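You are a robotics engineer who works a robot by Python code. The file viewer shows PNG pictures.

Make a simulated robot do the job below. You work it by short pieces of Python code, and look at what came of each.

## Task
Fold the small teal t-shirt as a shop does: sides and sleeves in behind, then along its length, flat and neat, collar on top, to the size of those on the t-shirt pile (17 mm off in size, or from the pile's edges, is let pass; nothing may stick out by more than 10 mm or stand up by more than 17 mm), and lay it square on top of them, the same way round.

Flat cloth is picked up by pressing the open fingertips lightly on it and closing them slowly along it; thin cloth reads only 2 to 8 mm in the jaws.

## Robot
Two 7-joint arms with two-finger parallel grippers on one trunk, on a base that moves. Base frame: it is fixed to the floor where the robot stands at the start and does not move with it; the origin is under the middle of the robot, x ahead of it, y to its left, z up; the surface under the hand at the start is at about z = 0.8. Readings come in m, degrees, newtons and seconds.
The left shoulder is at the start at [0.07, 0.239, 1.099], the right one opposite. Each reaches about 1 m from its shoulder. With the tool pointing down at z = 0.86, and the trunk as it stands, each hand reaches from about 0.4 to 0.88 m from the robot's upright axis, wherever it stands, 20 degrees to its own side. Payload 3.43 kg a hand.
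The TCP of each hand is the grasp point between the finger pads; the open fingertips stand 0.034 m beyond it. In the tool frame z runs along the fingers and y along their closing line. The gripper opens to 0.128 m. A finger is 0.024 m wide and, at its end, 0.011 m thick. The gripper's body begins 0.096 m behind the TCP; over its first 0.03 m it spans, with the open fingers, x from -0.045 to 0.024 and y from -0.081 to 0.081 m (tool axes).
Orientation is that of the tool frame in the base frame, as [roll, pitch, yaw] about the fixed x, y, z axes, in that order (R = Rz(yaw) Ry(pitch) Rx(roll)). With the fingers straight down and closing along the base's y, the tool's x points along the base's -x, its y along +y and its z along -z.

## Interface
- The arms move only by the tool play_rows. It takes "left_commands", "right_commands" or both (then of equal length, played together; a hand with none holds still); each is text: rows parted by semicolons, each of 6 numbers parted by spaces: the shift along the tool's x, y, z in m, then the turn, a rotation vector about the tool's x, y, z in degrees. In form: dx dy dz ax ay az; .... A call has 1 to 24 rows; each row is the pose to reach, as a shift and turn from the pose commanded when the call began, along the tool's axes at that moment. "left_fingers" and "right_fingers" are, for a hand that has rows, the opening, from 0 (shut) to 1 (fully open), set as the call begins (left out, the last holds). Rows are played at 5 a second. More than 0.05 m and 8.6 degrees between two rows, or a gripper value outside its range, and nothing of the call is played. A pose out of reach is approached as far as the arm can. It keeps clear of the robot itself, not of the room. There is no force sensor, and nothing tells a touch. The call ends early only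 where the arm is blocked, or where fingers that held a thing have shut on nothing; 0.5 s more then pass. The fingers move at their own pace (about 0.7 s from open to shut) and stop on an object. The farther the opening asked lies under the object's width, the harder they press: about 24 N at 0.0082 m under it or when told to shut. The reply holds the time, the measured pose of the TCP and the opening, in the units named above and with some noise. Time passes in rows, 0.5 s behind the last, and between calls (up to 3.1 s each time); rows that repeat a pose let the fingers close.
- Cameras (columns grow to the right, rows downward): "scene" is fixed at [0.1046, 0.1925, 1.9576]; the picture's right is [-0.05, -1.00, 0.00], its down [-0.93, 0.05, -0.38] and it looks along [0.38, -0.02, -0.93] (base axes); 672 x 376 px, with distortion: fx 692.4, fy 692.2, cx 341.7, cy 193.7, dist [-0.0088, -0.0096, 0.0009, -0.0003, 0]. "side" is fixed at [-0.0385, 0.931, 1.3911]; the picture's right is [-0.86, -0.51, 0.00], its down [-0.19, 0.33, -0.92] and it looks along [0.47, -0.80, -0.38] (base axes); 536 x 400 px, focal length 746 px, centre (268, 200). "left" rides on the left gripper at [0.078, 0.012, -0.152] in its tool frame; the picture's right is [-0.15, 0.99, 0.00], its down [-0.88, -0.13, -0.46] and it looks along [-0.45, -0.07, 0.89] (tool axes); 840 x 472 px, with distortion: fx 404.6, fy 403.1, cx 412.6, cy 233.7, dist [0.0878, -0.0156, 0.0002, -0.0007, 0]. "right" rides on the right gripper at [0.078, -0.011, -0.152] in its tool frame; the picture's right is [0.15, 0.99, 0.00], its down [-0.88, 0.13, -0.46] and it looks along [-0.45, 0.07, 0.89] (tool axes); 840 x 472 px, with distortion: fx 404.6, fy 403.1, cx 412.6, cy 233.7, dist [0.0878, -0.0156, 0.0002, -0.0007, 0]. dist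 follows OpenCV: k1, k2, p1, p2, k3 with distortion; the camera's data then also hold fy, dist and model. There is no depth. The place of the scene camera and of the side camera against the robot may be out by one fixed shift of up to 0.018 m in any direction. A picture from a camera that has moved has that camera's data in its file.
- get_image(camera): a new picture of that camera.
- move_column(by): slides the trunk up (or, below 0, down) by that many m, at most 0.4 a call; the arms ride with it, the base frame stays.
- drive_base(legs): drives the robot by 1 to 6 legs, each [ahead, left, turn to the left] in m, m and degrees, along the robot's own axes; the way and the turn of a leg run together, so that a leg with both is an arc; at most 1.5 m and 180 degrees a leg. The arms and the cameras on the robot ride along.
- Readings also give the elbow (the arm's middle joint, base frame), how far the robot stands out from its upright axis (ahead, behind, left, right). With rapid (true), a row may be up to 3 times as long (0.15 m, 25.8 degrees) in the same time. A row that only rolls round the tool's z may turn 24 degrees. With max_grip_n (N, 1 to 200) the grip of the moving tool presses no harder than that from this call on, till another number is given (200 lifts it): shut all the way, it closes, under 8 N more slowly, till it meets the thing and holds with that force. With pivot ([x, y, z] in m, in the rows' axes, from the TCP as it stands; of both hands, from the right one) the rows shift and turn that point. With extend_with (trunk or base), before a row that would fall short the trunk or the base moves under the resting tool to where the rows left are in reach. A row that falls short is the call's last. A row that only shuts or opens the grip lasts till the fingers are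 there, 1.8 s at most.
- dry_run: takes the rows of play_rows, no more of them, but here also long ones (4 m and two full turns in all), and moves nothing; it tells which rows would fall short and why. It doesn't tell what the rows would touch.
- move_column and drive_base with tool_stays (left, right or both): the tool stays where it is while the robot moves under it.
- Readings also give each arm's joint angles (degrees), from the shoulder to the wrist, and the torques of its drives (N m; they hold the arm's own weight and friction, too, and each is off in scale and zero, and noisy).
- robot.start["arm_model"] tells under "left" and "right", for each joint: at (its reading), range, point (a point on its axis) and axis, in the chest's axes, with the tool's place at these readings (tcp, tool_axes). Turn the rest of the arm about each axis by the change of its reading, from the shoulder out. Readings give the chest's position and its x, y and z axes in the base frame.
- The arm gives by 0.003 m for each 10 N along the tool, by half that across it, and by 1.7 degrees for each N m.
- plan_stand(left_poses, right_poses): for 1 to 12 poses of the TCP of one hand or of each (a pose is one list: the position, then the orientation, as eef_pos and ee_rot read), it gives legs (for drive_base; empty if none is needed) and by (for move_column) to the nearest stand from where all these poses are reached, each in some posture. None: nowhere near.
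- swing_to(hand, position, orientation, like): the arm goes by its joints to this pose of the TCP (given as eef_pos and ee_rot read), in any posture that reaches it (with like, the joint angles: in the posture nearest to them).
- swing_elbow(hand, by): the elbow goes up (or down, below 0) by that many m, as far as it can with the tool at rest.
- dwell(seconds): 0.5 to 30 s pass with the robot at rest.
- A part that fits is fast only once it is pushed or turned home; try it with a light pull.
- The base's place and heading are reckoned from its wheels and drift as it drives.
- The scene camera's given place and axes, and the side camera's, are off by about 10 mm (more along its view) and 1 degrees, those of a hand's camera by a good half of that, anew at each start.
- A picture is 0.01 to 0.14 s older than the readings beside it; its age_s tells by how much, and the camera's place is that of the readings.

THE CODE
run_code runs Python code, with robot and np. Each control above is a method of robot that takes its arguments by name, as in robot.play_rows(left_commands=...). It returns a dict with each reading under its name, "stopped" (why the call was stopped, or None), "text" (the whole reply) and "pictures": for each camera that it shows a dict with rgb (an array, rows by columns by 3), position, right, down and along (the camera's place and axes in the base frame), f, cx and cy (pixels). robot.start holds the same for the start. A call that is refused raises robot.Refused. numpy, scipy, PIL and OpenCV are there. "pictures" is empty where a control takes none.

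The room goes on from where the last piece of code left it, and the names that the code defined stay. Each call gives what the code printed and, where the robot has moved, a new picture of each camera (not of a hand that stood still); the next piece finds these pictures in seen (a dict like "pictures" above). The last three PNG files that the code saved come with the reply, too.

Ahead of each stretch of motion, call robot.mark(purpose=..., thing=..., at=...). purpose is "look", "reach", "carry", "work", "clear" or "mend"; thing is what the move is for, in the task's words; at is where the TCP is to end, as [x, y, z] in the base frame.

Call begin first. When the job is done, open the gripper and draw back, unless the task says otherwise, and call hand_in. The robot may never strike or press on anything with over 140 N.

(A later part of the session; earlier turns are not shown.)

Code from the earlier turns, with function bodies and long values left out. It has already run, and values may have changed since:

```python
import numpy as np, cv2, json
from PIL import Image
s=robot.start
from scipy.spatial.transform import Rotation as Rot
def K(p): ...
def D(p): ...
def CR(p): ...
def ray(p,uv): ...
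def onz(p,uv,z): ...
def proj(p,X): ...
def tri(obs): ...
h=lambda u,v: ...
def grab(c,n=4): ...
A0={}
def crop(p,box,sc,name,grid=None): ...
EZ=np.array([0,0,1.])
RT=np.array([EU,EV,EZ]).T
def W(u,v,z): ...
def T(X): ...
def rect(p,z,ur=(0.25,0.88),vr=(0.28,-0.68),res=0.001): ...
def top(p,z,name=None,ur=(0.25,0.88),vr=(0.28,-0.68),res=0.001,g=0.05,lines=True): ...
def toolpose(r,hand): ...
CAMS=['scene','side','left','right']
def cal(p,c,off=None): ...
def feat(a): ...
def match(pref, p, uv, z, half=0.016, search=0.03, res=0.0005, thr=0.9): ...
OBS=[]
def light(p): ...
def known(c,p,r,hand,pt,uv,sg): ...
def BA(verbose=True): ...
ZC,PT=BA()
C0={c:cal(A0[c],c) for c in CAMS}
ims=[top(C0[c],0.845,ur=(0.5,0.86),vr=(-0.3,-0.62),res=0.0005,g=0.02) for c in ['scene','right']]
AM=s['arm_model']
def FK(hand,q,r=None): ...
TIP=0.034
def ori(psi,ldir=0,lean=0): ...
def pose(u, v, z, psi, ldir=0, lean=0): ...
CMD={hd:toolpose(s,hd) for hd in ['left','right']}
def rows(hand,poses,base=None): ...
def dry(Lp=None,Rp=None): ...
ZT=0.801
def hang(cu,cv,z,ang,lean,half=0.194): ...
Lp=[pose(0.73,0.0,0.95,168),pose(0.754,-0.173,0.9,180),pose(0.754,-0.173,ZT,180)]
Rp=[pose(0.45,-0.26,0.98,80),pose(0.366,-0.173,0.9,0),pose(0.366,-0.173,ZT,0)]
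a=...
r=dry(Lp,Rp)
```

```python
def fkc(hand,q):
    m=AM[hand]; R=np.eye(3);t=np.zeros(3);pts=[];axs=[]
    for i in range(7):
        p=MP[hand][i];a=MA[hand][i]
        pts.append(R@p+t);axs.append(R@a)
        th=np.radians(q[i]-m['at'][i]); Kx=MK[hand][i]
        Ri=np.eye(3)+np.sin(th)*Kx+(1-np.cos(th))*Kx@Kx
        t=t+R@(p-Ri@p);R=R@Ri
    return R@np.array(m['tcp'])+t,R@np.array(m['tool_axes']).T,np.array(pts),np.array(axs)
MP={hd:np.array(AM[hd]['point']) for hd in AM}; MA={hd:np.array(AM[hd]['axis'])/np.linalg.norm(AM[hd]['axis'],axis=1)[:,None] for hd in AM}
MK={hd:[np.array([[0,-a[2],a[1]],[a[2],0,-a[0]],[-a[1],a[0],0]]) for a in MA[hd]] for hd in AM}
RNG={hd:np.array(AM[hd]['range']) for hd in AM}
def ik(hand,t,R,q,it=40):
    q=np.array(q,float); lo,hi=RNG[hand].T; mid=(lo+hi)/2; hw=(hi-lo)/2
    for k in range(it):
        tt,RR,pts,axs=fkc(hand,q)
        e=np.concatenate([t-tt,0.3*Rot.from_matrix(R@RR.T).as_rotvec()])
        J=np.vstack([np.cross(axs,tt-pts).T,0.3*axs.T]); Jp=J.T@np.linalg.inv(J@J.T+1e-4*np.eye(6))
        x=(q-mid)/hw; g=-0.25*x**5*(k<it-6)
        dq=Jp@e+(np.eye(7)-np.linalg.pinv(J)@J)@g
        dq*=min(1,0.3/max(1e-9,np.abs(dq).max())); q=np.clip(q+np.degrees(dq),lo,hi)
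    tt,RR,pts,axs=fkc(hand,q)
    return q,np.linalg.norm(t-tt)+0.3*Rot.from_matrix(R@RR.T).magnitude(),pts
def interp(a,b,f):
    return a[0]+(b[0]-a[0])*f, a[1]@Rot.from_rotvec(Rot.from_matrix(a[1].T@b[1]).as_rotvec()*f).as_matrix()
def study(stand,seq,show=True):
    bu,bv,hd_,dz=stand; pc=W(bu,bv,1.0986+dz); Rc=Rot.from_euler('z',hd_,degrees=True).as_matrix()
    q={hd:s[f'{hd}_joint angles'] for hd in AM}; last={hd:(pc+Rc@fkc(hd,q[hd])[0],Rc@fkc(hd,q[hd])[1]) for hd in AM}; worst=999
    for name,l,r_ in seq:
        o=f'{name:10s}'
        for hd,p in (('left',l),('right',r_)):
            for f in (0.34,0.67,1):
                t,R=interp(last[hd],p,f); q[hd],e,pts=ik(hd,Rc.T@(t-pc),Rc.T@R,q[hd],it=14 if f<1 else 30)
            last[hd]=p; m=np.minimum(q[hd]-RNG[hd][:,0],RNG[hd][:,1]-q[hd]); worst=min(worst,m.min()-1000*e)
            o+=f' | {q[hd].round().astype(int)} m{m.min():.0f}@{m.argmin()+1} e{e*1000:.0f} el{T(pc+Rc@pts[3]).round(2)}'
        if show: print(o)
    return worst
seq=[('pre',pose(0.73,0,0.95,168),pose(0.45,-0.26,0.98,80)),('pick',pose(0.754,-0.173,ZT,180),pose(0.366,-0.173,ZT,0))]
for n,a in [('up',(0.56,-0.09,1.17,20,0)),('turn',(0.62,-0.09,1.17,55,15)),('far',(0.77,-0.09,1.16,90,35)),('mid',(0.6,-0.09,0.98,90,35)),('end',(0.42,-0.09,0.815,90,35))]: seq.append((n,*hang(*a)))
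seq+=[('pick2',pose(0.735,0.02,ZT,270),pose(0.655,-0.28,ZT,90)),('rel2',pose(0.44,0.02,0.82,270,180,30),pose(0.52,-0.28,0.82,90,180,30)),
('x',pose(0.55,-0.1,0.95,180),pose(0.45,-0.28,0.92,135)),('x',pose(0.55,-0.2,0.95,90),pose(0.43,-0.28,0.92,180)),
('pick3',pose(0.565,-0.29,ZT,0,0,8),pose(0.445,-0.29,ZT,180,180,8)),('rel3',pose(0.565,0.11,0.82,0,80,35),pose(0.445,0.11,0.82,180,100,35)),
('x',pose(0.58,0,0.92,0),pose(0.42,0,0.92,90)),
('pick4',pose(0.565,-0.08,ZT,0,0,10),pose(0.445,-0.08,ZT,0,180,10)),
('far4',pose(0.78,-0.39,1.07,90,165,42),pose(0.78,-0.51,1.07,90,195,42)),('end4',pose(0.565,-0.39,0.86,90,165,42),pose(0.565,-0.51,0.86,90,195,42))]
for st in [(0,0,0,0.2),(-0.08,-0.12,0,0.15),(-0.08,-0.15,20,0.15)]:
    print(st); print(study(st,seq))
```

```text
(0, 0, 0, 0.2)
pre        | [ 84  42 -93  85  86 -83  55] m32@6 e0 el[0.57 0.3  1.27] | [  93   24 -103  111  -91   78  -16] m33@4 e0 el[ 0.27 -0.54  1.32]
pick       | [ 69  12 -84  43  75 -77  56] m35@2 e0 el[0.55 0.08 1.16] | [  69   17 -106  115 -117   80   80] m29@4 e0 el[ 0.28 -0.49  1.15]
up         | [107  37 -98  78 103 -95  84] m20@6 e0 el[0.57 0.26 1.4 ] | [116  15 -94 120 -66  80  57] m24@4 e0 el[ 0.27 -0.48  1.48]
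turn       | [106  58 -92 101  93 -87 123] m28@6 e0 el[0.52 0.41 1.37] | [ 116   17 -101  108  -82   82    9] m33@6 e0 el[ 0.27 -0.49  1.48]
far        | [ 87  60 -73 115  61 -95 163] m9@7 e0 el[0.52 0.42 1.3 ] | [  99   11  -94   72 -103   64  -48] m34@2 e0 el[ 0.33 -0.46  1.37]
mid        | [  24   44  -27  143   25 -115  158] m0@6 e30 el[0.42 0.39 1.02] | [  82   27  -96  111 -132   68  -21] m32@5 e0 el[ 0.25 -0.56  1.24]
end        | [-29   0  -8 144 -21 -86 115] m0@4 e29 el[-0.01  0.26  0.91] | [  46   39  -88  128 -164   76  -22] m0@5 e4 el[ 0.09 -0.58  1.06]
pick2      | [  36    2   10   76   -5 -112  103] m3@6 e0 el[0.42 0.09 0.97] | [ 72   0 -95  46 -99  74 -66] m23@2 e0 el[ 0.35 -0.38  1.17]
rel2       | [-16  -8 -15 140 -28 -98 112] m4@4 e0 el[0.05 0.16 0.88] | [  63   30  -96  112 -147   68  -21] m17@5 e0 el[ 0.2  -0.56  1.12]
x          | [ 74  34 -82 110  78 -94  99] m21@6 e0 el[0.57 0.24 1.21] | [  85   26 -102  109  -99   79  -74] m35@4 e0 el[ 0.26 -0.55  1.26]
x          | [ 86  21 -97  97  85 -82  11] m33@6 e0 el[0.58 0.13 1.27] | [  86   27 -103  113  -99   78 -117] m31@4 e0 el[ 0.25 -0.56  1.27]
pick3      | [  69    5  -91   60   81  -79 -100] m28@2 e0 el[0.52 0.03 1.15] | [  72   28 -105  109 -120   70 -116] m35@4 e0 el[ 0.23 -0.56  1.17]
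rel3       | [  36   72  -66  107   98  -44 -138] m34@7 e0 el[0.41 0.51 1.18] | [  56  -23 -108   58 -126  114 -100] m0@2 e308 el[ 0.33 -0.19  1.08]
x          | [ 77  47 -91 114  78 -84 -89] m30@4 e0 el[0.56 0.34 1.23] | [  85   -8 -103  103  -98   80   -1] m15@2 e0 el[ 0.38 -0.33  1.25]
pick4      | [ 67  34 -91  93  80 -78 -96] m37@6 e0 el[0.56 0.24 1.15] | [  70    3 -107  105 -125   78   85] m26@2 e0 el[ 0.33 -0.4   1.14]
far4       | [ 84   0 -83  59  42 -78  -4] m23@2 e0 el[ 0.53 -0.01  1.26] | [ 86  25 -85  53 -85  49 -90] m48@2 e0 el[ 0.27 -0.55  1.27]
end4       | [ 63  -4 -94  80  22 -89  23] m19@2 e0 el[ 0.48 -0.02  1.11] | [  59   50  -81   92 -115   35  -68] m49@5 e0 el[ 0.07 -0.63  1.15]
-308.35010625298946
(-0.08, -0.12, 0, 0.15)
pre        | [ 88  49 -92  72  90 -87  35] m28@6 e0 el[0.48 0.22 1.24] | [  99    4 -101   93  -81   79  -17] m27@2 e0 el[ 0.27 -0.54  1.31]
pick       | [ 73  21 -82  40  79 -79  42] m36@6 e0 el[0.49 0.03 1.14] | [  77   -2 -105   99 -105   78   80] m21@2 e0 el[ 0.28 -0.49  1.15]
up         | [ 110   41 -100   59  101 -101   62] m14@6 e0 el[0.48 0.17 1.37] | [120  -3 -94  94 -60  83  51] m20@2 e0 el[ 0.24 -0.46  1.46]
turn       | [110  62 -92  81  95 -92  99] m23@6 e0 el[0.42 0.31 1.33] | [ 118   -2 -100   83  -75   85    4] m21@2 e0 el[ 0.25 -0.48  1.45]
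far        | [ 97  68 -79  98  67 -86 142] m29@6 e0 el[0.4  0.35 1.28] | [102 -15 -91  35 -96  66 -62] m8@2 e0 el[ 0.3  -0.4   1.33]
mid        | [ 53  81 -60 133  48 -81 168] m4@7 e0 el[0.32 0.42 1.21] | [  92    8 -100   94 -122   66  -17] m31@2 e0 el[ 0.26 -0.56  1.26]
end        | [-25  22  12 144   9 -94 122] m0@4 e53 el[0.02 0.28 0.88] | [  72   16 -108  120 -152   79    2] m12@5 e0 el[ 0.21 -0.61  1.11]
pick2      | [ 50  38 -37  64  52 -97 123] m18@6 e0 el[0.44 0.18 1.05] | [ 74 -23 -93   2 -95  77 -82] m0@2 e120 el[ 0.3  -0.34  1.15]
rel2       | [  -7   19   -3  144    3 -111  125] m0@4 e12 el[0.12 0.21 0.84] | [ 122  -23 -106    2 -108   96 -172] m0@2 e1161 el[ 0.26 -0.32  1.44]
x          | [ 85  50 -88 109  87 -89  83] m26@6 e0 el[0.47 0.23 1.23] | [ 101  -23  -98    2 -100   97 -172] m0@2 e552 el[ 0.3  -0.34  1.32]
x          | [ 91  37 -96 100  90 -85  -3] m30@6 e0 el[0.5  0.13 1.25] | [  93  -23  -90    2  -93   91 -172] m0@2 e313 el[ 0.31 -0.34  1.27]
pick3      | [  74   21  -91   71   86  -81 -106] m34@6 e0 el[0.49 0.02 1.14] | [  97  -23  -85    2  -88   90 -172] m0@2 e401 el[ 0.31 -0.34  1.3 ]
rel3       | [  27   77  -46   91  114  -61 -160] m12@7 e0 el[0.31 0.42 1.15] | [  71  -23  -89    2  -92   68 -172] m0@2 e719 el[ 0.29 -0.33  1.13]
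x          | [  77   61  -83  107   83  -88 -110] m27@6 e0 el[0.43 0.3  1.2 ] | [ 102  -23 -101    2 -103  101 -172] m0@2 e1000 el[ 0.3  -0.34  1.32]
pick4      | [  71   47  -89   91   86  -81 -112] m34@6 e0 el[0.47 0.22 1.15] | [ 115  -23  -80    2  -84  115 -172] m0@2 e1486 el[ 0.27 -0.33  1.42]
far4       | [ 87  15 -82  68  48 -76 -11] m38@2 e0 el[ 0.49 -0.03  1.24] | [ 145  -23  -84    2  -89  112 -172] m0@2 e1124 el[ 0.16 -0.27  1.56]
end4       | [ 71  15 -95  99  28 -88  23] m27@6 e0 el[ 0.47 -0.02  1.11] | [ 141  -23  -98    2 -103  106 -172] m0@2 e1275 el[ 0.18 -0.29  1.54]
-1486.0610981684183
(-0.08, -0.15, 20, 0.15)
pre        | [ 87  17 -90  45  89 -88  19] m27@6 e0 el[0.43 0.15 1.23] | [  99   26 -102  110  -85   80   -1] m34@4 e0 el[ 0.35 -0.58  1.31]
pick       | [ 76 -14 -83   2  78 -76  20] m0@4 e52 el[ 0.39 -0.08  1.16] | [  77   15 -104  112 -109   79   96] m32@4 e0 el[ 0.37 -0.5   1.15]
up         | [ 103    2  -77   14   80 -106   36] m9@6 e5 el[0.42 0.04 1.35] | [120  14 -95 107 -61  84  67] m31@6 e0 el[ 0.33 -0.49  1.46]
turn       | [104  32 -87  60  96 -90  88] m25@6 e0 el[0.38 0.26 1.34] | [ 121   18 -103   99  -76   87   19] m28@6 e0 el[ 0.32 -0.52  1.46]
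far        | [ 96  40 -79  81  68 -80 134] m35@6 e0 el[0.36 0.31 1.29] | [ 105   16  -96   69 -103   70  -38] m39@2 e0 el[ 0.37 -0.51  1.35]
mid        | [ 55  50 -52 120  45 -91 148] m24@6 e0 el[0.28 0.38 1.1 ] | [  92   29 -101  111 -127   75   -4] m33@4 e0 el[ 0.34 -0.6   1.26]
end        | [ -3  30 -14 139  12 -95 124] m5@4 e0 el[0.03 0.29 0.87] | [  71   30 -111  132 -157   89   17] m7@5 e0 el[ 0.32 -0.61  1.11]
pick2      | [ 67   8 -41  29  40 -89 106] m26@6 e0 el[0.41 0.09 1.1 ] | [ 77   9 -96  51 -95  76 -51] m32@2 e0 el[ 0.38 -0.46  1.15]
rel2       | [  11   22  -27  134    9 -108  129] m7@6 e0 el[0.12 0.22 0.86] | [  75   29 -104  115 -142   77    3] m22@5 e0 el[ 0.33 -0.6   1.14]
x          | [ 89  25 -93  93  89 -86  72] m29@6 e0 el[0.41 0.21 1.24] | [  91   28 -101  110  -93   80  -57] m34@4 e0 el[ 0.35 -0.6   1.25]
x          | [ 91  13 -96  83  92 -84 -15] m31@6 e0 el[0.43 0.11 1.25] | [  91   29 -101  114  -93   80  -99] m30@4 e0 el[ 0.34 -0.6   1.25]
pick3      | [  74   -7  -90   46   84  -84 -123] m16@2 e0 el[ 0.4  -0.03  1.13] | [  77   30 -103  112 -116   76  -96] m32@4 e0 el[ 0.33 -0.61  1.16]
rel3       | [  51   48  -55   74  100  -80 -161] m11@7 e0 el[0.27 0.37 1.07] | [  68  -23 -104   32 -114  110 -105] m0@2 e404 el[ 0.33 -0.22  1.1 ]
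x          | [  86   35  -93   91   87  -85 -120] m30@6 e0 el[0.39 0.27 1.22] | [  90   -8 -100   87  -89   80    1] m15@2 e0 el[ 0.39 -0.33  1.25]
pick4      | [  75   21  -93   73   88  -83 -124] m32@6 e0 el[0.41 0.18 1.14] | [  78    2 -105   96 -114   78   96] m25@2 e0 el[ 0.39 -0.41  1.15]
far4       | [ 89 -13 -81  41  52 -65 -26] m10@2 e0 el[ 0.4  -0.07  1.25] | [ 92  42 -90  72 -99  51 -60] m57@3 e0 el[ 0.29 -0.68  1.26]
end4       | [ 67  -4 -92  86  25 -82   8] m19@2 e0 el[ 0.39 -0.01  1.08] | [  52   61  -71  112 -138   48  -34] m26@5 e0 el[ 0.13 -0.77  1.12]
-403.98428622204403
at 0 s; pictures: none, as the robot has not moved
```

```python
def pair(v,z,lean,du=0,uf=0.752,un=0.367):
    return pose(uf+du,v,z,180,90,lean),pose(un+du,v,z,180,90,lean)
Lp=[];Rp=[]
for a in [(0.005,0.88,0,0),(0.005,ZT,0,0),(-0.05,1.0,0,-0.01),(-0.10,1.16,0,-0.02),(-0.31,0.98,15,-0.02),(-0.22,0.88,30,-0.02),(-0.15,0.812,42,-0.02),(-0.11,0.86,40,-0.02)]:
    l,r_=pair(*a);Lp.append(l);Rp.append(r_)
r=dry(Lp,Rp)
seqJ=[(str(i),l,r_) for i,(l,r_) in enumerate(zip(Lp,Rp))]
L2=[pose(0.56,-0.12,0.9,120),pose(0.545,-0.142,ZT,90,90,5),pose(0.72,-0.142,1.04,90,170,30),pose(0.78,-0.376,1.07,90,170,35),pose(0.585,-0.376,0.855,90,170,42)]
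R2=[pose(0.48,-0.32,0.9,120),pose(0.545,-0.293,ZT,90,-90,5),pose(0.72,-0.293,1.04,90,190,30),pose(0.78,-0.527,1.07,90,190,35),pose(0.585,-0.527,0.855,90,190,42)]
r=dry(Lp+L2,Rp+R2)
seqJ+=[('b'+str(i),l,r_) for i,(l,r_) in enumerate(zip(L2,R2))]
study((0,0,0,0),seqJ); print(); study((0,0,0,0.12),seqJ)
```

```text
every row is in reach
every row is in reach
0          | [ 98  42 -97  81  96 -90  63] m25@6 e0 el[0.57 0.29 1.15] | [108  -8 -96 114 -76  75 -85] m15@2 e0 el[ 0.36 -0.32  1.23]
1          | [ 89  42 -93  82  90 -86  64] m29@6 e0 el[0.57 0.29 1.09] | [  97   -9 -100  114  -88   77  -82] m14@2 e0 el[ 0.38 -0.32  1.15]
2          | [110  33 -99  73 105 -97  64] m18@6 e0 el[0.57 0.23 1.22] | [120   2 -89 115 -61  79 -94] m25@2 e0 el[ 0.31 -0.38  1.32]
3          | [ 121   19 -101   49  113 -109   55] m6@6 e0 el[0.53 0.14 1.31] | [ 133   10  -83  104  -45   92 -107] m23@6 e0 el[ 0.23 -0.41  1.39]
4          | [ 99   7 -84  45  98 -88  63] m27@6 e0 el[0.55 0.04 1.17] | [ 123   27 -103  127  -70   90 -111] m17@4 e0 el[ 0.2  -0.54  1.31]
5          | [ 83  31 -75  78  92 -72  68] m43@6 e0 el[0.58 0.21 1.06] | [ 117    0 -111  125  -76   88  -88] m19@4 e0 el[ 0.33 -0.38  1.28]
6          | [ 65  43 -63  87  92 -61  58] m54@6 e0 el[0.55 0.31 0.97] | [ 106  -19 -115  113  -77   97  -79] m4@2 e0 el[ 0.38 -0.25  1.2 ]
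7          | [ 68  47 -60  90  94 -68  60] m47@6 e0 el[0.55 0.34 1.  ] | [ 113  -21 -110  110  -70   96  -82] m2@2 e0 el[ 0.37 -0.22  1.24]
b0         | [103  31 -97 107 101 -87  38] m28@6 e0 el[0.58 0.22 1.18] | [ 106   28 -102  104  -77   83  -70] m32@6 e0 el[ 0.24 -0.56  1.2 ]
b1         | [ 90  32 -95 110  88 -80  13] m34@4 e0 el[0.59 0.22 1.1 ] | [ 93  21 -99  91 -84  79 -46] m36@6 e0 el[ 0.29 -0.53  1.11]
b2         | [114  30 -98  97  81 -87   1] m28@6 e0 el[0.56 0.22 1.25] | [106  15 -90  74 -89  71 -53] m38@2 e0 el[ 0.3  -0.48  1.22]
b3         | [106  -6 -89  40  71 -84 -20] m17@2 e0 el[ 0.49 -0.05  1.22] | [103  13 -83  28 -82  73 -99] m26@4 e0 el[ 0.31 -0.47  1.2 ]
b4         | [  96   -4 -104   89   56  -89   31] m19@2 e0 el[ 0.52 -0.04  1.14] | [  80   53  -82  100 -107   50  -64] m44@4 e0 el[ 0.08 -0.66  1.05]

0          | [ 85  42 -93  81  88 -83  63] m32@6 e0 el[0.57 0.29 1.19] | [  91   -9 -103  113  -94   78  -81] m14@2 e0 el[ 0.38 -0.32  1.22]
1          | [ 75  40 -88  77  81 -80  62] m35@6 e0 el[0.57 0.28 1.13] | [  80   -9 -106  110 -104   80  -83] m14@2 e0 el[ 0.38 -0.33  1.14]
2          | [ 97  36 -95  79  96 -90  67] m25@6 e0 el[0.58 0.25 1.26] | [107  -1 -96 120 -78  76 -86] m22@2 e0 el[ 0.35 -0.38  1.34]
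3          | [112  26 -99  66 108 -99  64] m16@6 e0 el[0.56 0.18 1.37] | [123  10 -87 117 -57  83 -98] m27@4 e0 el[ 0.27 -0.43  1.46]
4          | [ 89   9 -83  51  92 -81  65] m32@2 e0 el[0.56 0.05 1.22] | [ 109   26 -108  131  -86   86 -102] m13@4 e0 el[ 0.24 -0.55  1.34]
5          | [ 71  30 -73  76  85 -66  64] m49@6 e0 el[0.57 0.21 1.11] | [ 100   -2 -118  123  -92   90  -81] m21@2 e0 el[ 0.37 -0.38  1.28]
6          | [ 54  39 -60  80  88 -56  49] m59@6 e0 el[0.52 0.3  1.03] | [  87  -19 -122  106  -92  101  -77] m4@2 e0 el[ 0.39 -0.26  1.18]
7          | [ 55  44 -56  86  88 -62  53] m53@6 e0 el[0.52 0.33 1.05] | [  94  -22 -117  106  -85  100  -77] m1@2 e0 el[ 0.39 -0.23  1.23]
b0         | [ 88  32 -96 107  87 -84  40] m31@6 e0 el[0.59 0.22 1.21] | [  92   28 -101  104  -90   80  -68] m35@6 e0 el[ 0.25 -0.56  1.23]
b1         | [ 75  31 -94 106  74 -78  11] m37@6 e0 el[0.57 0.21 1.12] | [ 80  20 -98  86 -95  75 -47] m40@6 e0 el[ 0.28 -0.52  1.14]
b2         | [101  32 -97 103  69 -84   7] m31@6 e0 el[0.58 0.22 1.29] | [  95   17  -91   80 -100   66  -48] m40@2 e0 el[ 0.3  -0.5   1.26]
b3         | [ 96  -3 -90  51  62 -81 -11] m20@2 e0 el[ 0.52 -0.03  1.27] | [ 93  19 -83  43 -87  64 -92] m41@4 e0 el[ 0.29 -0.52  1.25]
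b4         | [  78   -4 -101   84   39  -91   28] m19@2 e0 el[ 0.51 -0.03  1.13] | [  67   51  -81   95 -115   41  -65] m49@5 e0 el[ 0.08 -0.64  1.11]
at 0 s; pictures: scene, side
```

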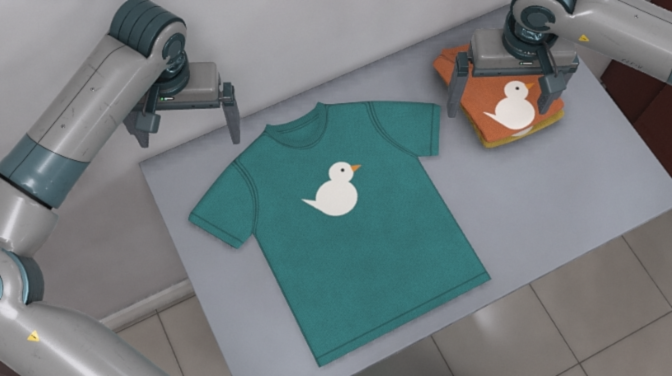

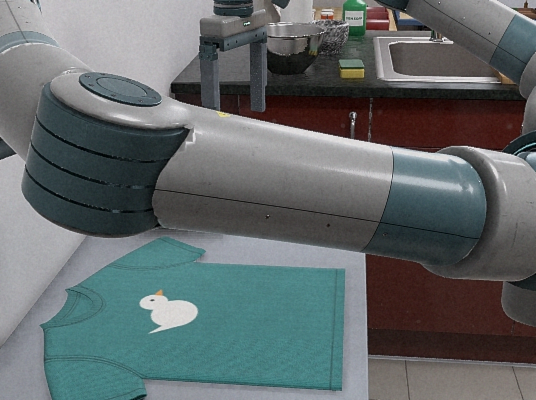

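```python
from scipy.interpolate import PchipInterpolator, CubicSpline
def P(w):
    u,v,z,psi,lu,lv=w; return pose(u,v,z,psi,np.degrees(np.arctan2(lv,lu)),np.hypot(lu,lv))
def unP(t,R):
    tip=T(t+TIP*R[:,2]); Rt=RT.T@R; up=-Rt[:,2]; lean=np.degrees(np.arccos(np.clip(up[2],-1,1))); d=np.array([up[0],up[1],0]); d=d/max(1e-9,np.linalg.norm(d))
    x=Rot.from_rotvec(-np.cross(EZ,d)*np.radians(lean)).as_matrix()@Rt[:,0]
    return np.array([*tip,np.degrees(np.arctan2(x[1],x[0]))%360,lean*d[0],lean*d[1]])
CUR={hd:unP(*CMD[hd]) for hd in CMD}; print(CUR)
def paths(Lw,Rw,n,ease=True):
    ws={hd:np.vstack([CUR[hd],np.array(w,float)]) for hd,w in (('left',Lw),('right',Rw)) if w is not None}
    seg=np.max([np.maximum(np.linalg.norm(np.diff(w[:,:3],axis=0),axis=1),np.linalg.norm(np.diff(w[:,3:],axis=0),axis=1)*0.002) for w in ws.values()],0)+1e-5
    k=np.r_[0,np.cumsum(seg)]/seg.sum(); t=np.arange(1,n+1)/n
    if ease:
        tt=np.linspace(0,1,401); vel=np.minimum(1,np.minimum(tt,1-tt)/0.2+0.1); c=np.r_[0,np.cumsum((vel[1:]+vel[:-1])/2)]; t=np.interp(t,tt,c/c[-1])
    return {hd:PchipInterpolator(k,w)(t) for hd,w in ws.items()}
LOG=[]
def show(r):
    print('t',r['clock'],'stopped',r['stopped'])
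    for hd in ['left','right']:
        m=unP(*toolpose(r,hd)); print(hd,'meas',m,'err mm',((m-CUR[hd])[:3]*1000).round(1),'gap',r[f'{hd}_finger_gap'],'\n    q',r[f'{hd}_joint angles'],'tq',r[f'{hd}_joint torques'])
    print('chest',r['chest position'])
def play(pp,fingers=None,test=False,quiet=False,**kw):
    global LAST
    for hd,w in pp.items():
        kw[f'{hd}_commands']=rows(hd,[P(x) for x in w])
    if test:
        r=robot.dry_run(**{k:v for k,v in kw.items() if k.endswith('commands')}); print('dry:',r['text']); return r
    if fingers is not None:
        for hd in pp:
            f=fingers[hd] if isinstance(fingers,dict) else fingers
            if f is not None: kw[f'{hd}_fingers']=f/0.128
    r=robot.play_rows(**kw); LAST=r; LOG.append({k:v for k,v in r.items() if k!='pictures'})
    for hd,w in pp.items():
        if r['stopped']: CMD[hd]=toolpose(r,hd); CUR[hd]=unP(*CMD[hd])
        else: CUR[hd]=np.array(w[-1],float); CMD[hd]=P(CUR[hd])
    if r['stopped']: print(r['text'])
    if not quiet: show(r)
    return r
def go(Lw,Rw,n,fingers=None,ease=True,**kw): return play(paths(Lw,Rw,n,ease),fingers,**kw)
def mark(purpose,thing,w): robot.mark(purpose=purpose,thing=thing,at=[round(float(x),4) for x in P(w)[0]])
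VF=0.005
Lw=[[0.745,0.03,0.91,176,0,0],[0.752,VF,0.845,180,0,0]]; Rw=[[0.39,-0.045,0.92,176,0,0],[0.367,VF,0.845,180,0,0]]
mark('reach','small teal t-shirt',[0.752,VF,0.802,180,0,0])
r=go(Lw,Rw,15,fingers=0.05); print(list(r['pictures']))
```

```text
{'left': array([  0.7184,   0.1176,   1.0073, 156.1   ,  -0.    ,  -0.    ]), 'right': array([  0.5412,  -0.3178,   1.0381, 155.9   ,   0.0913,  -0.0408])}
t 4.5 stopped None
left meas [  0.7506   0.0041   0.8466 179.8001   0.1003   0.0997] err mm [-1.4 -0.9  1.6] gap 0.0497 
    q [104.7, 41.0, -111.7, 84.4, 102.2, -79.3, 64.0] tq [27.06, -3.15, 10.1, -1.12, 0.05, -0.03, -0.29]
right meas [  0.3655   0.0044   0.846  179.7997  -0.099    0.3003] err mm [-1.5 -0.6  1. ] gap 0.0499 
    q [103.1, -8.8, -96.6, 115.8, -82.1, 77.1, -80.8] tq [21.25, 2.24, 8.52, 0.26, -0.13, 0.0, -0.01]
chest [0.0046, 0.002, 1.0988]
[]
at 4 s; pictures: scene, right, left, side
```

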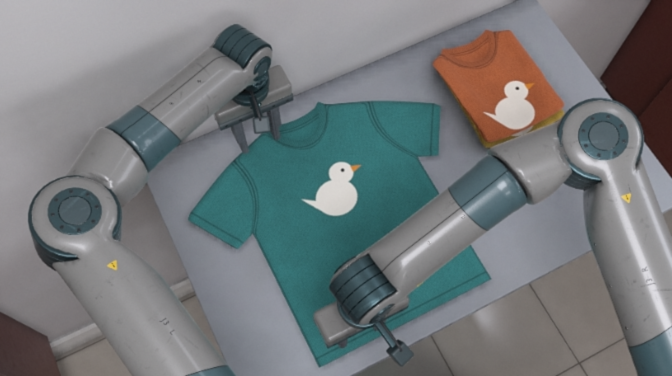

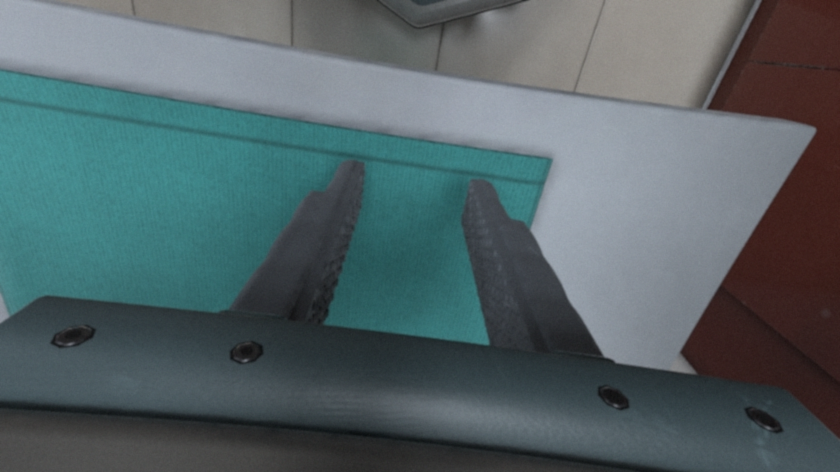

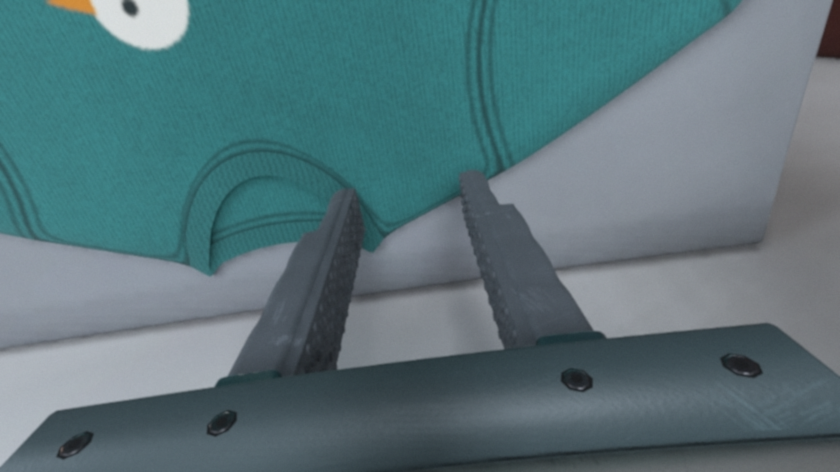

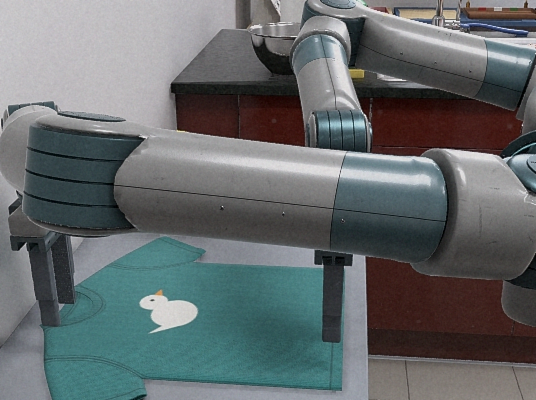

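```python
A1={c:grab(c,4)[0] for c in CAMS}; R1=LAST
C1={c:cal(A1[c],c) for c in CAMS}
PT2=dict(PT); LM={k:tuple(v) for k,v in PT.items()}
for c,ref in [('left',C0['left']),('right',C0['scene'])]:
    for k,uv in LM.items():
        rf=ref if k not in('neckR','seamR') else C0['scene']
        m=match(rf,C1[c],uv,ZC,half=0.012,search=0.012,thr=0.9)
        if m: print(c,k,np.round(np.array(m[:2])-uv,4),round(m[2],3))
ims=[top(C1[c],ZC,ur=(0.28,0.86),vr=(0.25,-0.35)) for c in ['left','right']]
Image.fromarray(np.hstack(ims)).save('a.png')
top(C1['scene'],0.838,'b.png',ur=(0.5,0.86),vr=(-0.3,-0.62),res=0.0004,g=0.02)
crop(A1['side'],(0,220,400,400),4,'c.png',20)
```

```text
left neckR [0.0005 0.0027] 0.987
left seamL [-0.003   0.0066] 0.986
left seamR [0.0003 0.0006] 0.996
right hemL [-0.0012 -0.0002] 0.944
at 4 s; pictures: a.png, b.png, c.png
```

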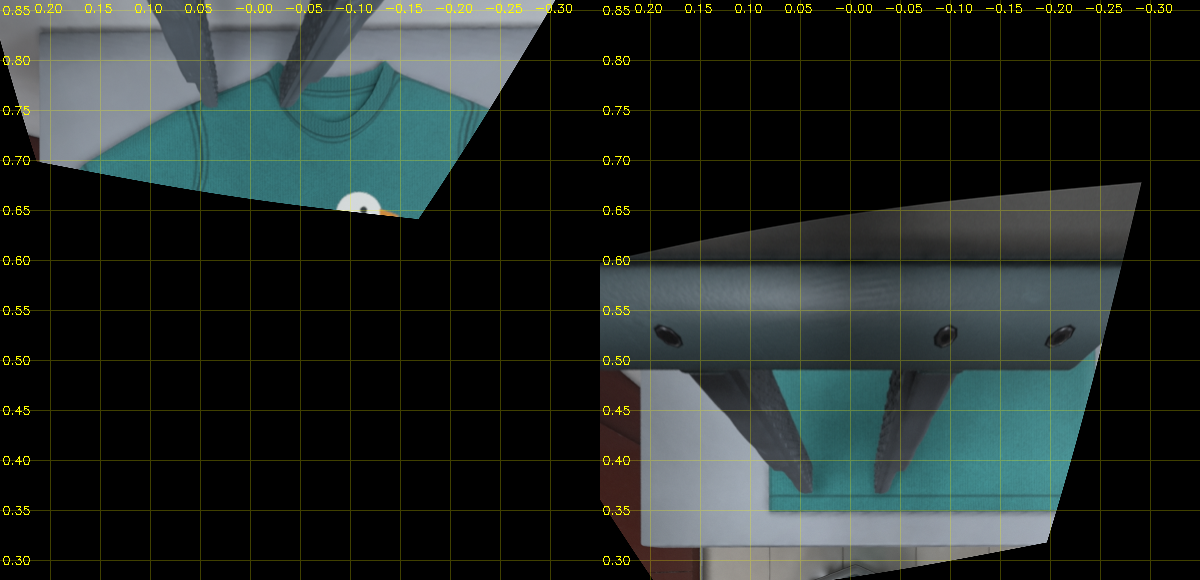

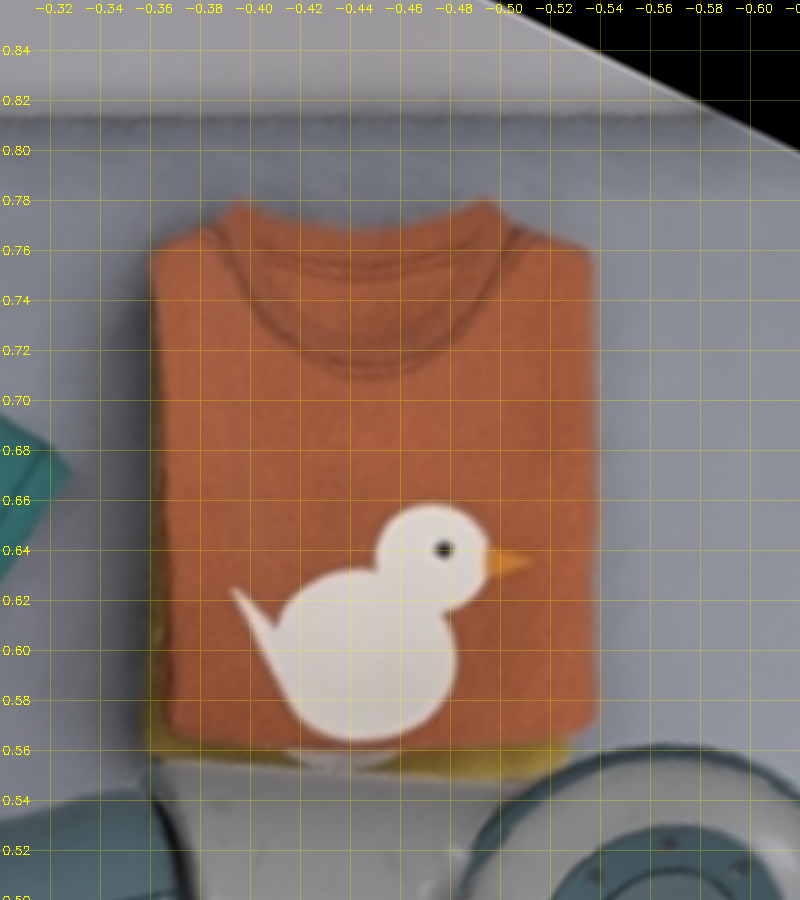

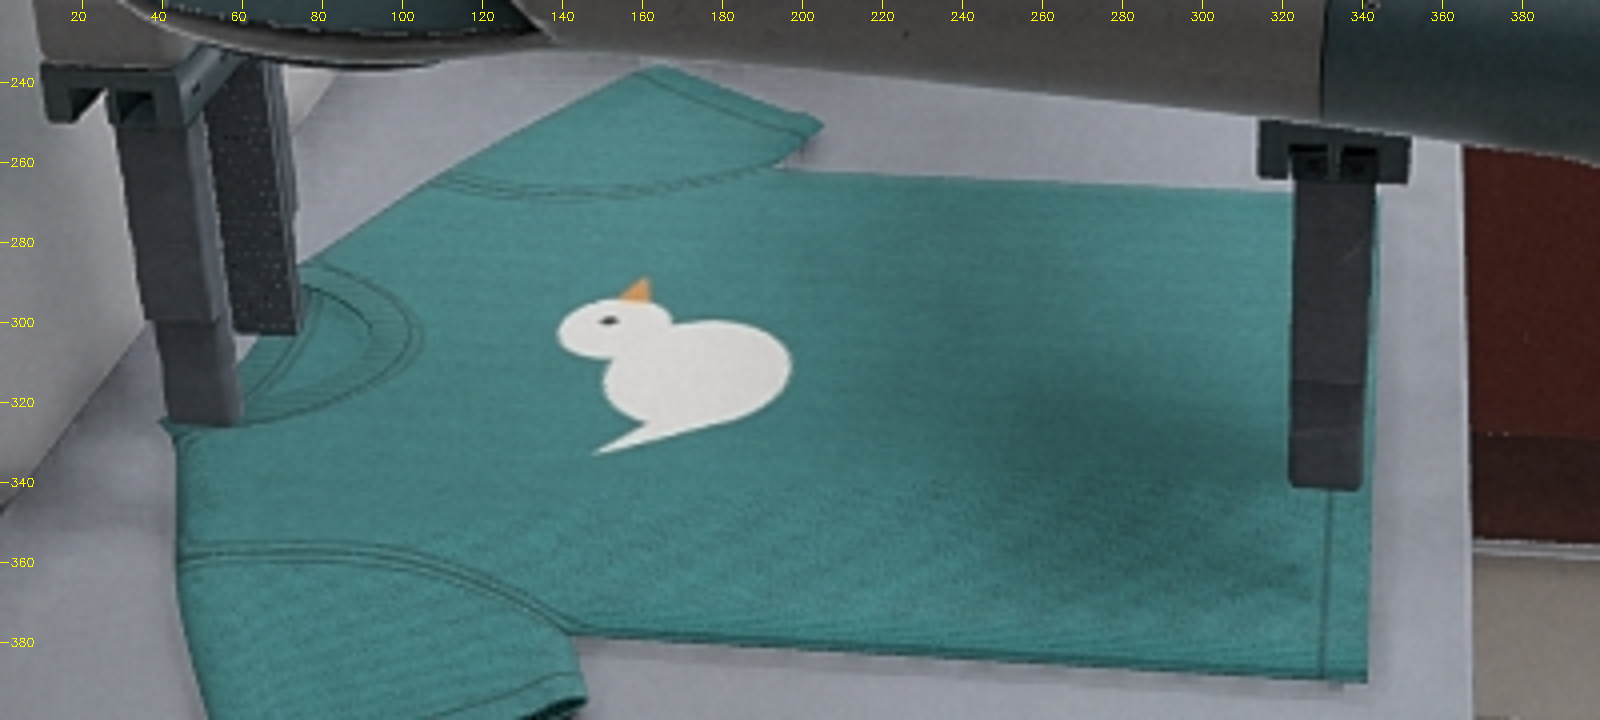

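```python
g=A1['left']['rgb'].astype(float).sum(2)[0:16,120:141]; w=np.clip(400-g,0,None); yy,xx=np.mgrid[0:16,120:141]; eye1=((w*xx).sum()/w.sum(),(w*yy).sum()/w.sum()); print(eye1,T(onz(C1['left'],eye1,ZC)))
OBS.append(('left',light(A1['left']),'eye',np.array(eye1),0.6))
for c,k,rf in [('left','neckR',C0['scene']),('left','seamR',C0['right']),('right','hemL',C0['scene'])]:
    m=match(rf,C1[c],LM[k],ZC,half=0.012,search=0.012,thr=0.9); print(k,m)
    if m: OBS.append((c,light(A1[c]),k,proj(C1[c],W(m[0],m[1],ZC))[0],1.5))
LM['collar']=(0.722,-0.083); OBS.append(('scene',light(A0['scene']),'collar',proj(C0['scene'],W(*LM['collar'],ZC))[0],0.5))
for c,pc,pa in [('left',C1['left'],A1['left']),('right',C0['right'],A0['right']),('side',C0['side'],A0['side'])]:
    m=match(C0['scene'],pc,LM['collar'],ZC,half=0.022,search=0.008,thr=0.6); print(c,m)
    if m: OBS.append((c,light(pa),'collar',proj(pc,W(m[0],m[1],ZC))[0],1.2))
known('side',A1['side'],R1,'right',(0,0.035,0.034),(331,341.5),1)
known('side',A1['side'],R1,'left',(0,0.035,0.034),(50.5,325.3),1)
known('side',A1['side'],R1,'left',(0,-0.025,0.034),(66,302.8),1)
ZC,PT=BA()
C1={c:cal(A1[c],c) for c in CAMS}; C0={c:cal(A0[c],c) for c in CAMS}
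print('table corner',tri([(C1['left'],(763,241)),(C0['scene'],(138.8,162.3))]))
crop(A1['left'],(170,130,530,300),4,'a.png',20); crop(A1['right'],(440,100,600,240),6,'b.png',20)
```

```text
(np.float64(129.45225370930314), np.float64(6.840376907390479)) [ 0.6503 -0.1131  0.8033]
neckR (np.float64(0.7965916008451762), np.float64(-0.13494923831644562), np.float32(0.98698103))
seamR (np.float64(0.7563287939847039), np.float64(-0.22193126433176924), np.float32(0.9968228))
hemL (np.float64(0.3490506833023759), np.float64(0.08135759789253875), np.float32(0.9441551))
left (np.float64(0.7220160495024174), np.float64(-0.08164855256676674), np.float32(0.7190662))
right (np.float64(0.7222049487829209), np.float64(-0.08301257698982956), np.float32(0.86047834))
side (np.float64(0.7217664060145617), np.float64(-0.08356612912565471), np.float32(0.82943183))
scene [-5.8912 -1.7815 -0.8082] [-0.7643 -0.4207  0.3569]
side [ -9.4216  -4.9273 -13.439 ] [ 0.2263  0.1692 -0.3288]
left [0.627  1.5261 1.8159] [-0.1126 -0.5118 -0.2668]
right [-0.38    5.8912  3.7493] [-0.0914  0.0273  0.4625]
z 0.8029898902634284 +- 0.0009096487755880211 rms 0.7501578055302923
{'eye': [0.6504, -0.113], 'tail': [0.6266, -0.0277], 'belly': [0.5768, -0.0803], 'armL': [0.6104, 0.0821], 'armR': [0.6106, -0.2505], 'slRlow': [0.5982, -0.289], 'slRtop': [0.6909, -0.3434], 'slLlow': [0.5973, 0.1194], 'slLtop': [0.6878, 0.1757], 'neckL': [0.7949, -0.0282], 'neckR': [0.7963, -0.1364], 'hemL': [0.3495, 0.0815], 'hemR': [0.3516, -0.2504], 'seamL': [0.7553, 0.0546], 'seamR': [0.756, -0.222], 'collar': [0.722, -0.0823]}
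  big side armL [-1.4943 -2.5545]
  big side seamR [-2.4842  0.77  ]
  big right armR [2.0261 0.6875]
  big right neckL [3.4818 0.0414]
  big scene [0.5966 0.3316 1.0073] [-2.0265  0.3623]
table corner (array([0.6721, 0.535 , 0.7992]), [0.0013, 0.0013])
at 4 s; pictures: a.png, b.png
```

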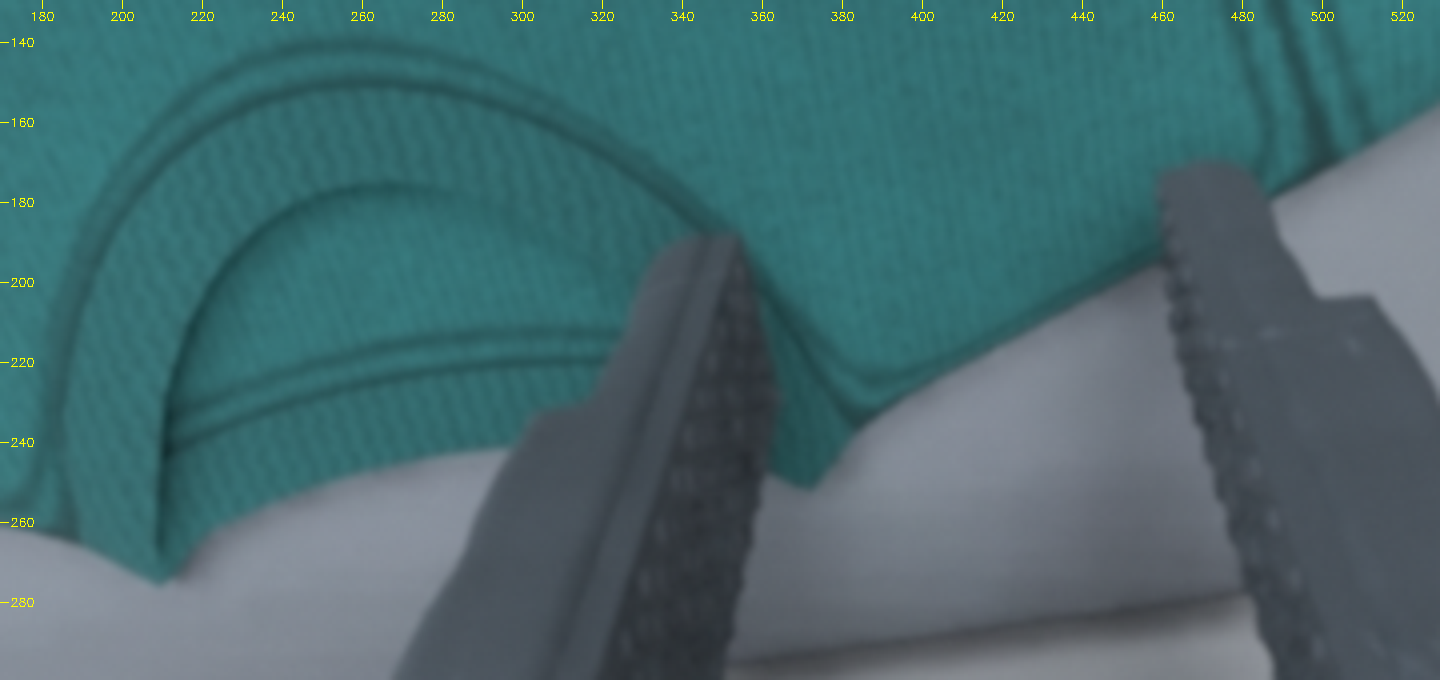

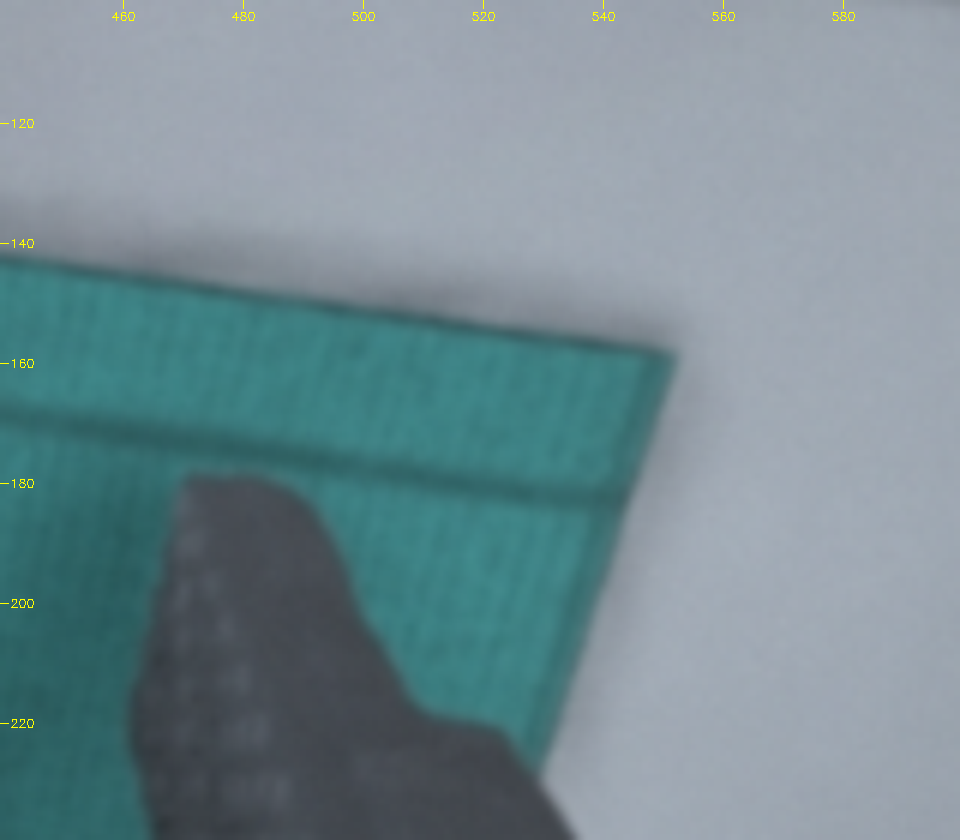

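```python
VF=0.0045
def col(w,zs): return np.array([[w[0],w[1],z,*w[3:]] for z in zs])
zs=[0.838,0.826,0.815,0.808,0.804,0.8015,0.7995,0.7995]
r=play({'left':col([0.7525,VF,0,180,0,0],np.array(zs)-0.0005),'right':col([0.367,VF,0,180,0,0],zs)})
```

```text
t 6.1 stopped None
left meas [  0.7509   0.0036   0.8033 179.8      0.0003   0.1   ] err mm [-1.6 -0.9  4.3] gap 0.0497 
    q [100.7, 40.8, -111.8, 84.1, 99.7, -76.1, 64.4] tq [23.45, -3.39, 8.22, -1.27, -0.08, 0.05, -0.29]
right meas [  0.3656   0.0039   0.8027 179.8002  -0.2003  -0.0993] err mm [-1.4 -0.6  3.2] gap 0.0499 
    q [99.3, -9.4, -100.9, 116.0, -87.5, 74.8, -79.7] tq [19.05, 0.09, 5.5, 0.57, -0.12, -0.02, -0.04]
chest [0.004, 0.0017, 1.099]
at 6 s; pictures: scene, right, left, side
```

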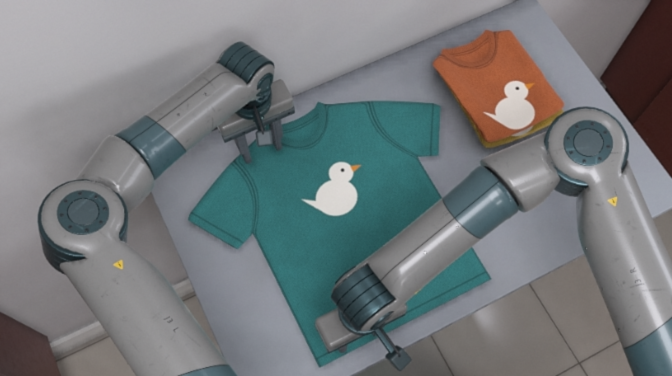

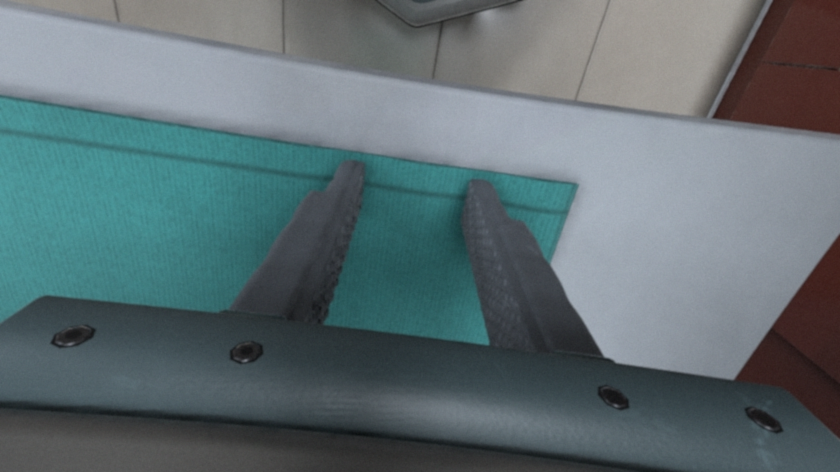

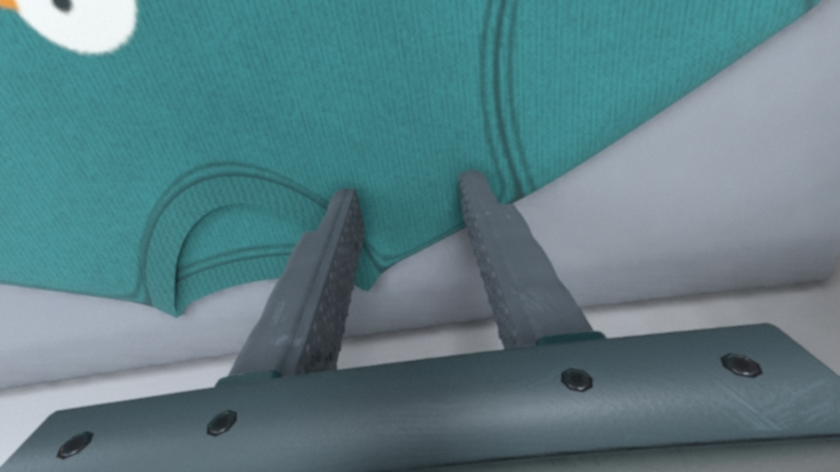

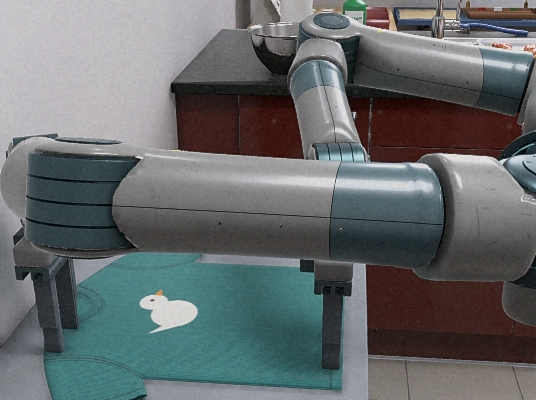

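```python
def hold(n,hands=('left','right')): return {hd:np.tile(CUR[hd],(n,1)) for hd in hands}
mark('work','small teal t-shirt',CUR['left'])
r=play(hold(6),fingers=0,max_grip_n=7)
```

```text
t 10.7 stopped None
left meas [  0.7511   0.0033   0.8035 179.8001   0.1003   0.0997] err mm [-1.4 -1.2  4.5] gap 0.0053 
    q [100.5, 40.8, -111.6, 83.9, 99.6, -76.3, 64.3] tq [23.61, -3.38, 7.98, -0.75, 0.1, 0.14, -0.3]
right meas [  0.366    0.004    0.8027 180.1      0.1      0.0002] err mm [-1.  -0.5  3.2] gap 0.0067 
    q [99.2, -9.4, -100.9, 115.6, -87.1, 75.0, -80.3] tq [19.4, -0.38, 5.68, 1.16, -0.11, -0.36, -0.09]
chest [0.0039, 0.0016, 1.0988]
at 11 s; pictures: scene, right, left, side
```

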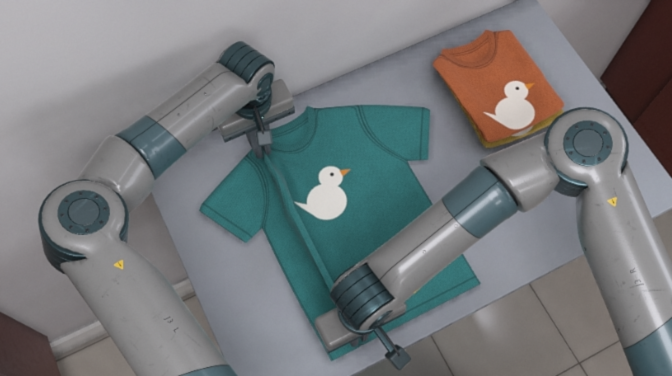

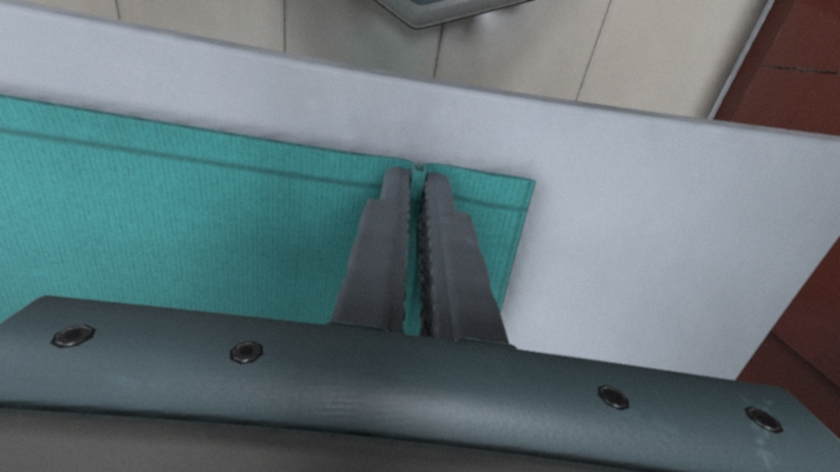

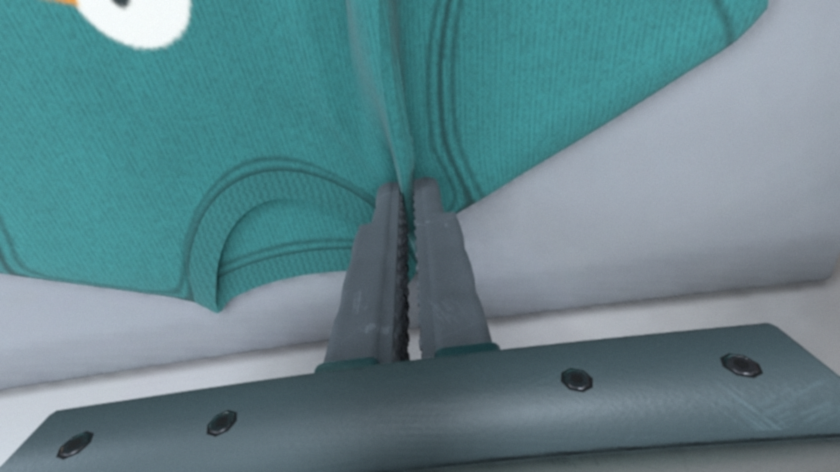

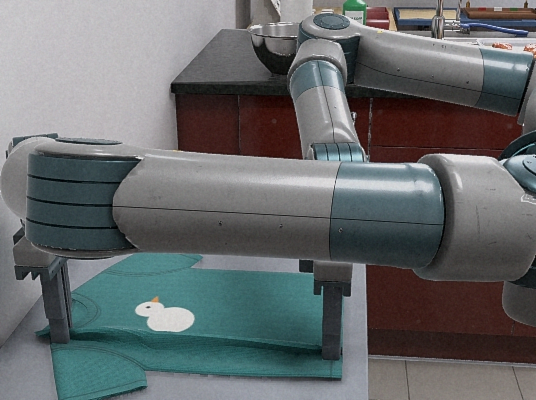

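```python
def both(lst,uf=0.7525,un=0.367):
    return [[uf+du,v,z,180,0,ln] for du,v,z,ln in lst],[[un+du,v,z,180,0,ln] for du,v,z,ln in lst]
Lw,Rw=both([(0,0.003,0.83,0),(-0.008,-0.04,1.0,0),(-0.015,-0.075,1.148,0)])
mark('work','small teal t-shirt',Lw[-1])
pp=paths(Lw,Rw,20); play(pp,test=True)
r=play(pp,fingers=0,max_grip_n=12)
```

```text
dry: every row is in reach
t 15.2 stopped None
left meas [  0.7357  -0.0756   1.1499 179.7002   0.2005   0.099 ] err mm [-1.8 -0.6  1.9] gap 0.0048 
    q [122.6, 23.4, -102.7, 56.5, 114.7, -106.8, 57.2] tq [28.4, -4.21, 7.38, -3.49, -0.14, 0.08, -0.32]
right meas [  0.3505  -0.0761   1.1482 180.1      0.2      0.0003] err mm [-1.5 -1.1  0.2] gap 0.0038 
    q [123.5, 5.4, -71.8, 104.4, -51.9, 99.5, -96.3] tq [19.96, 2.7, 6.46, -3.44, 0.06, 0.04, -0.16]
chest [0.0046, 0.0011, 1.0991]
at 15 s; pictures: scene, right, left, side
```

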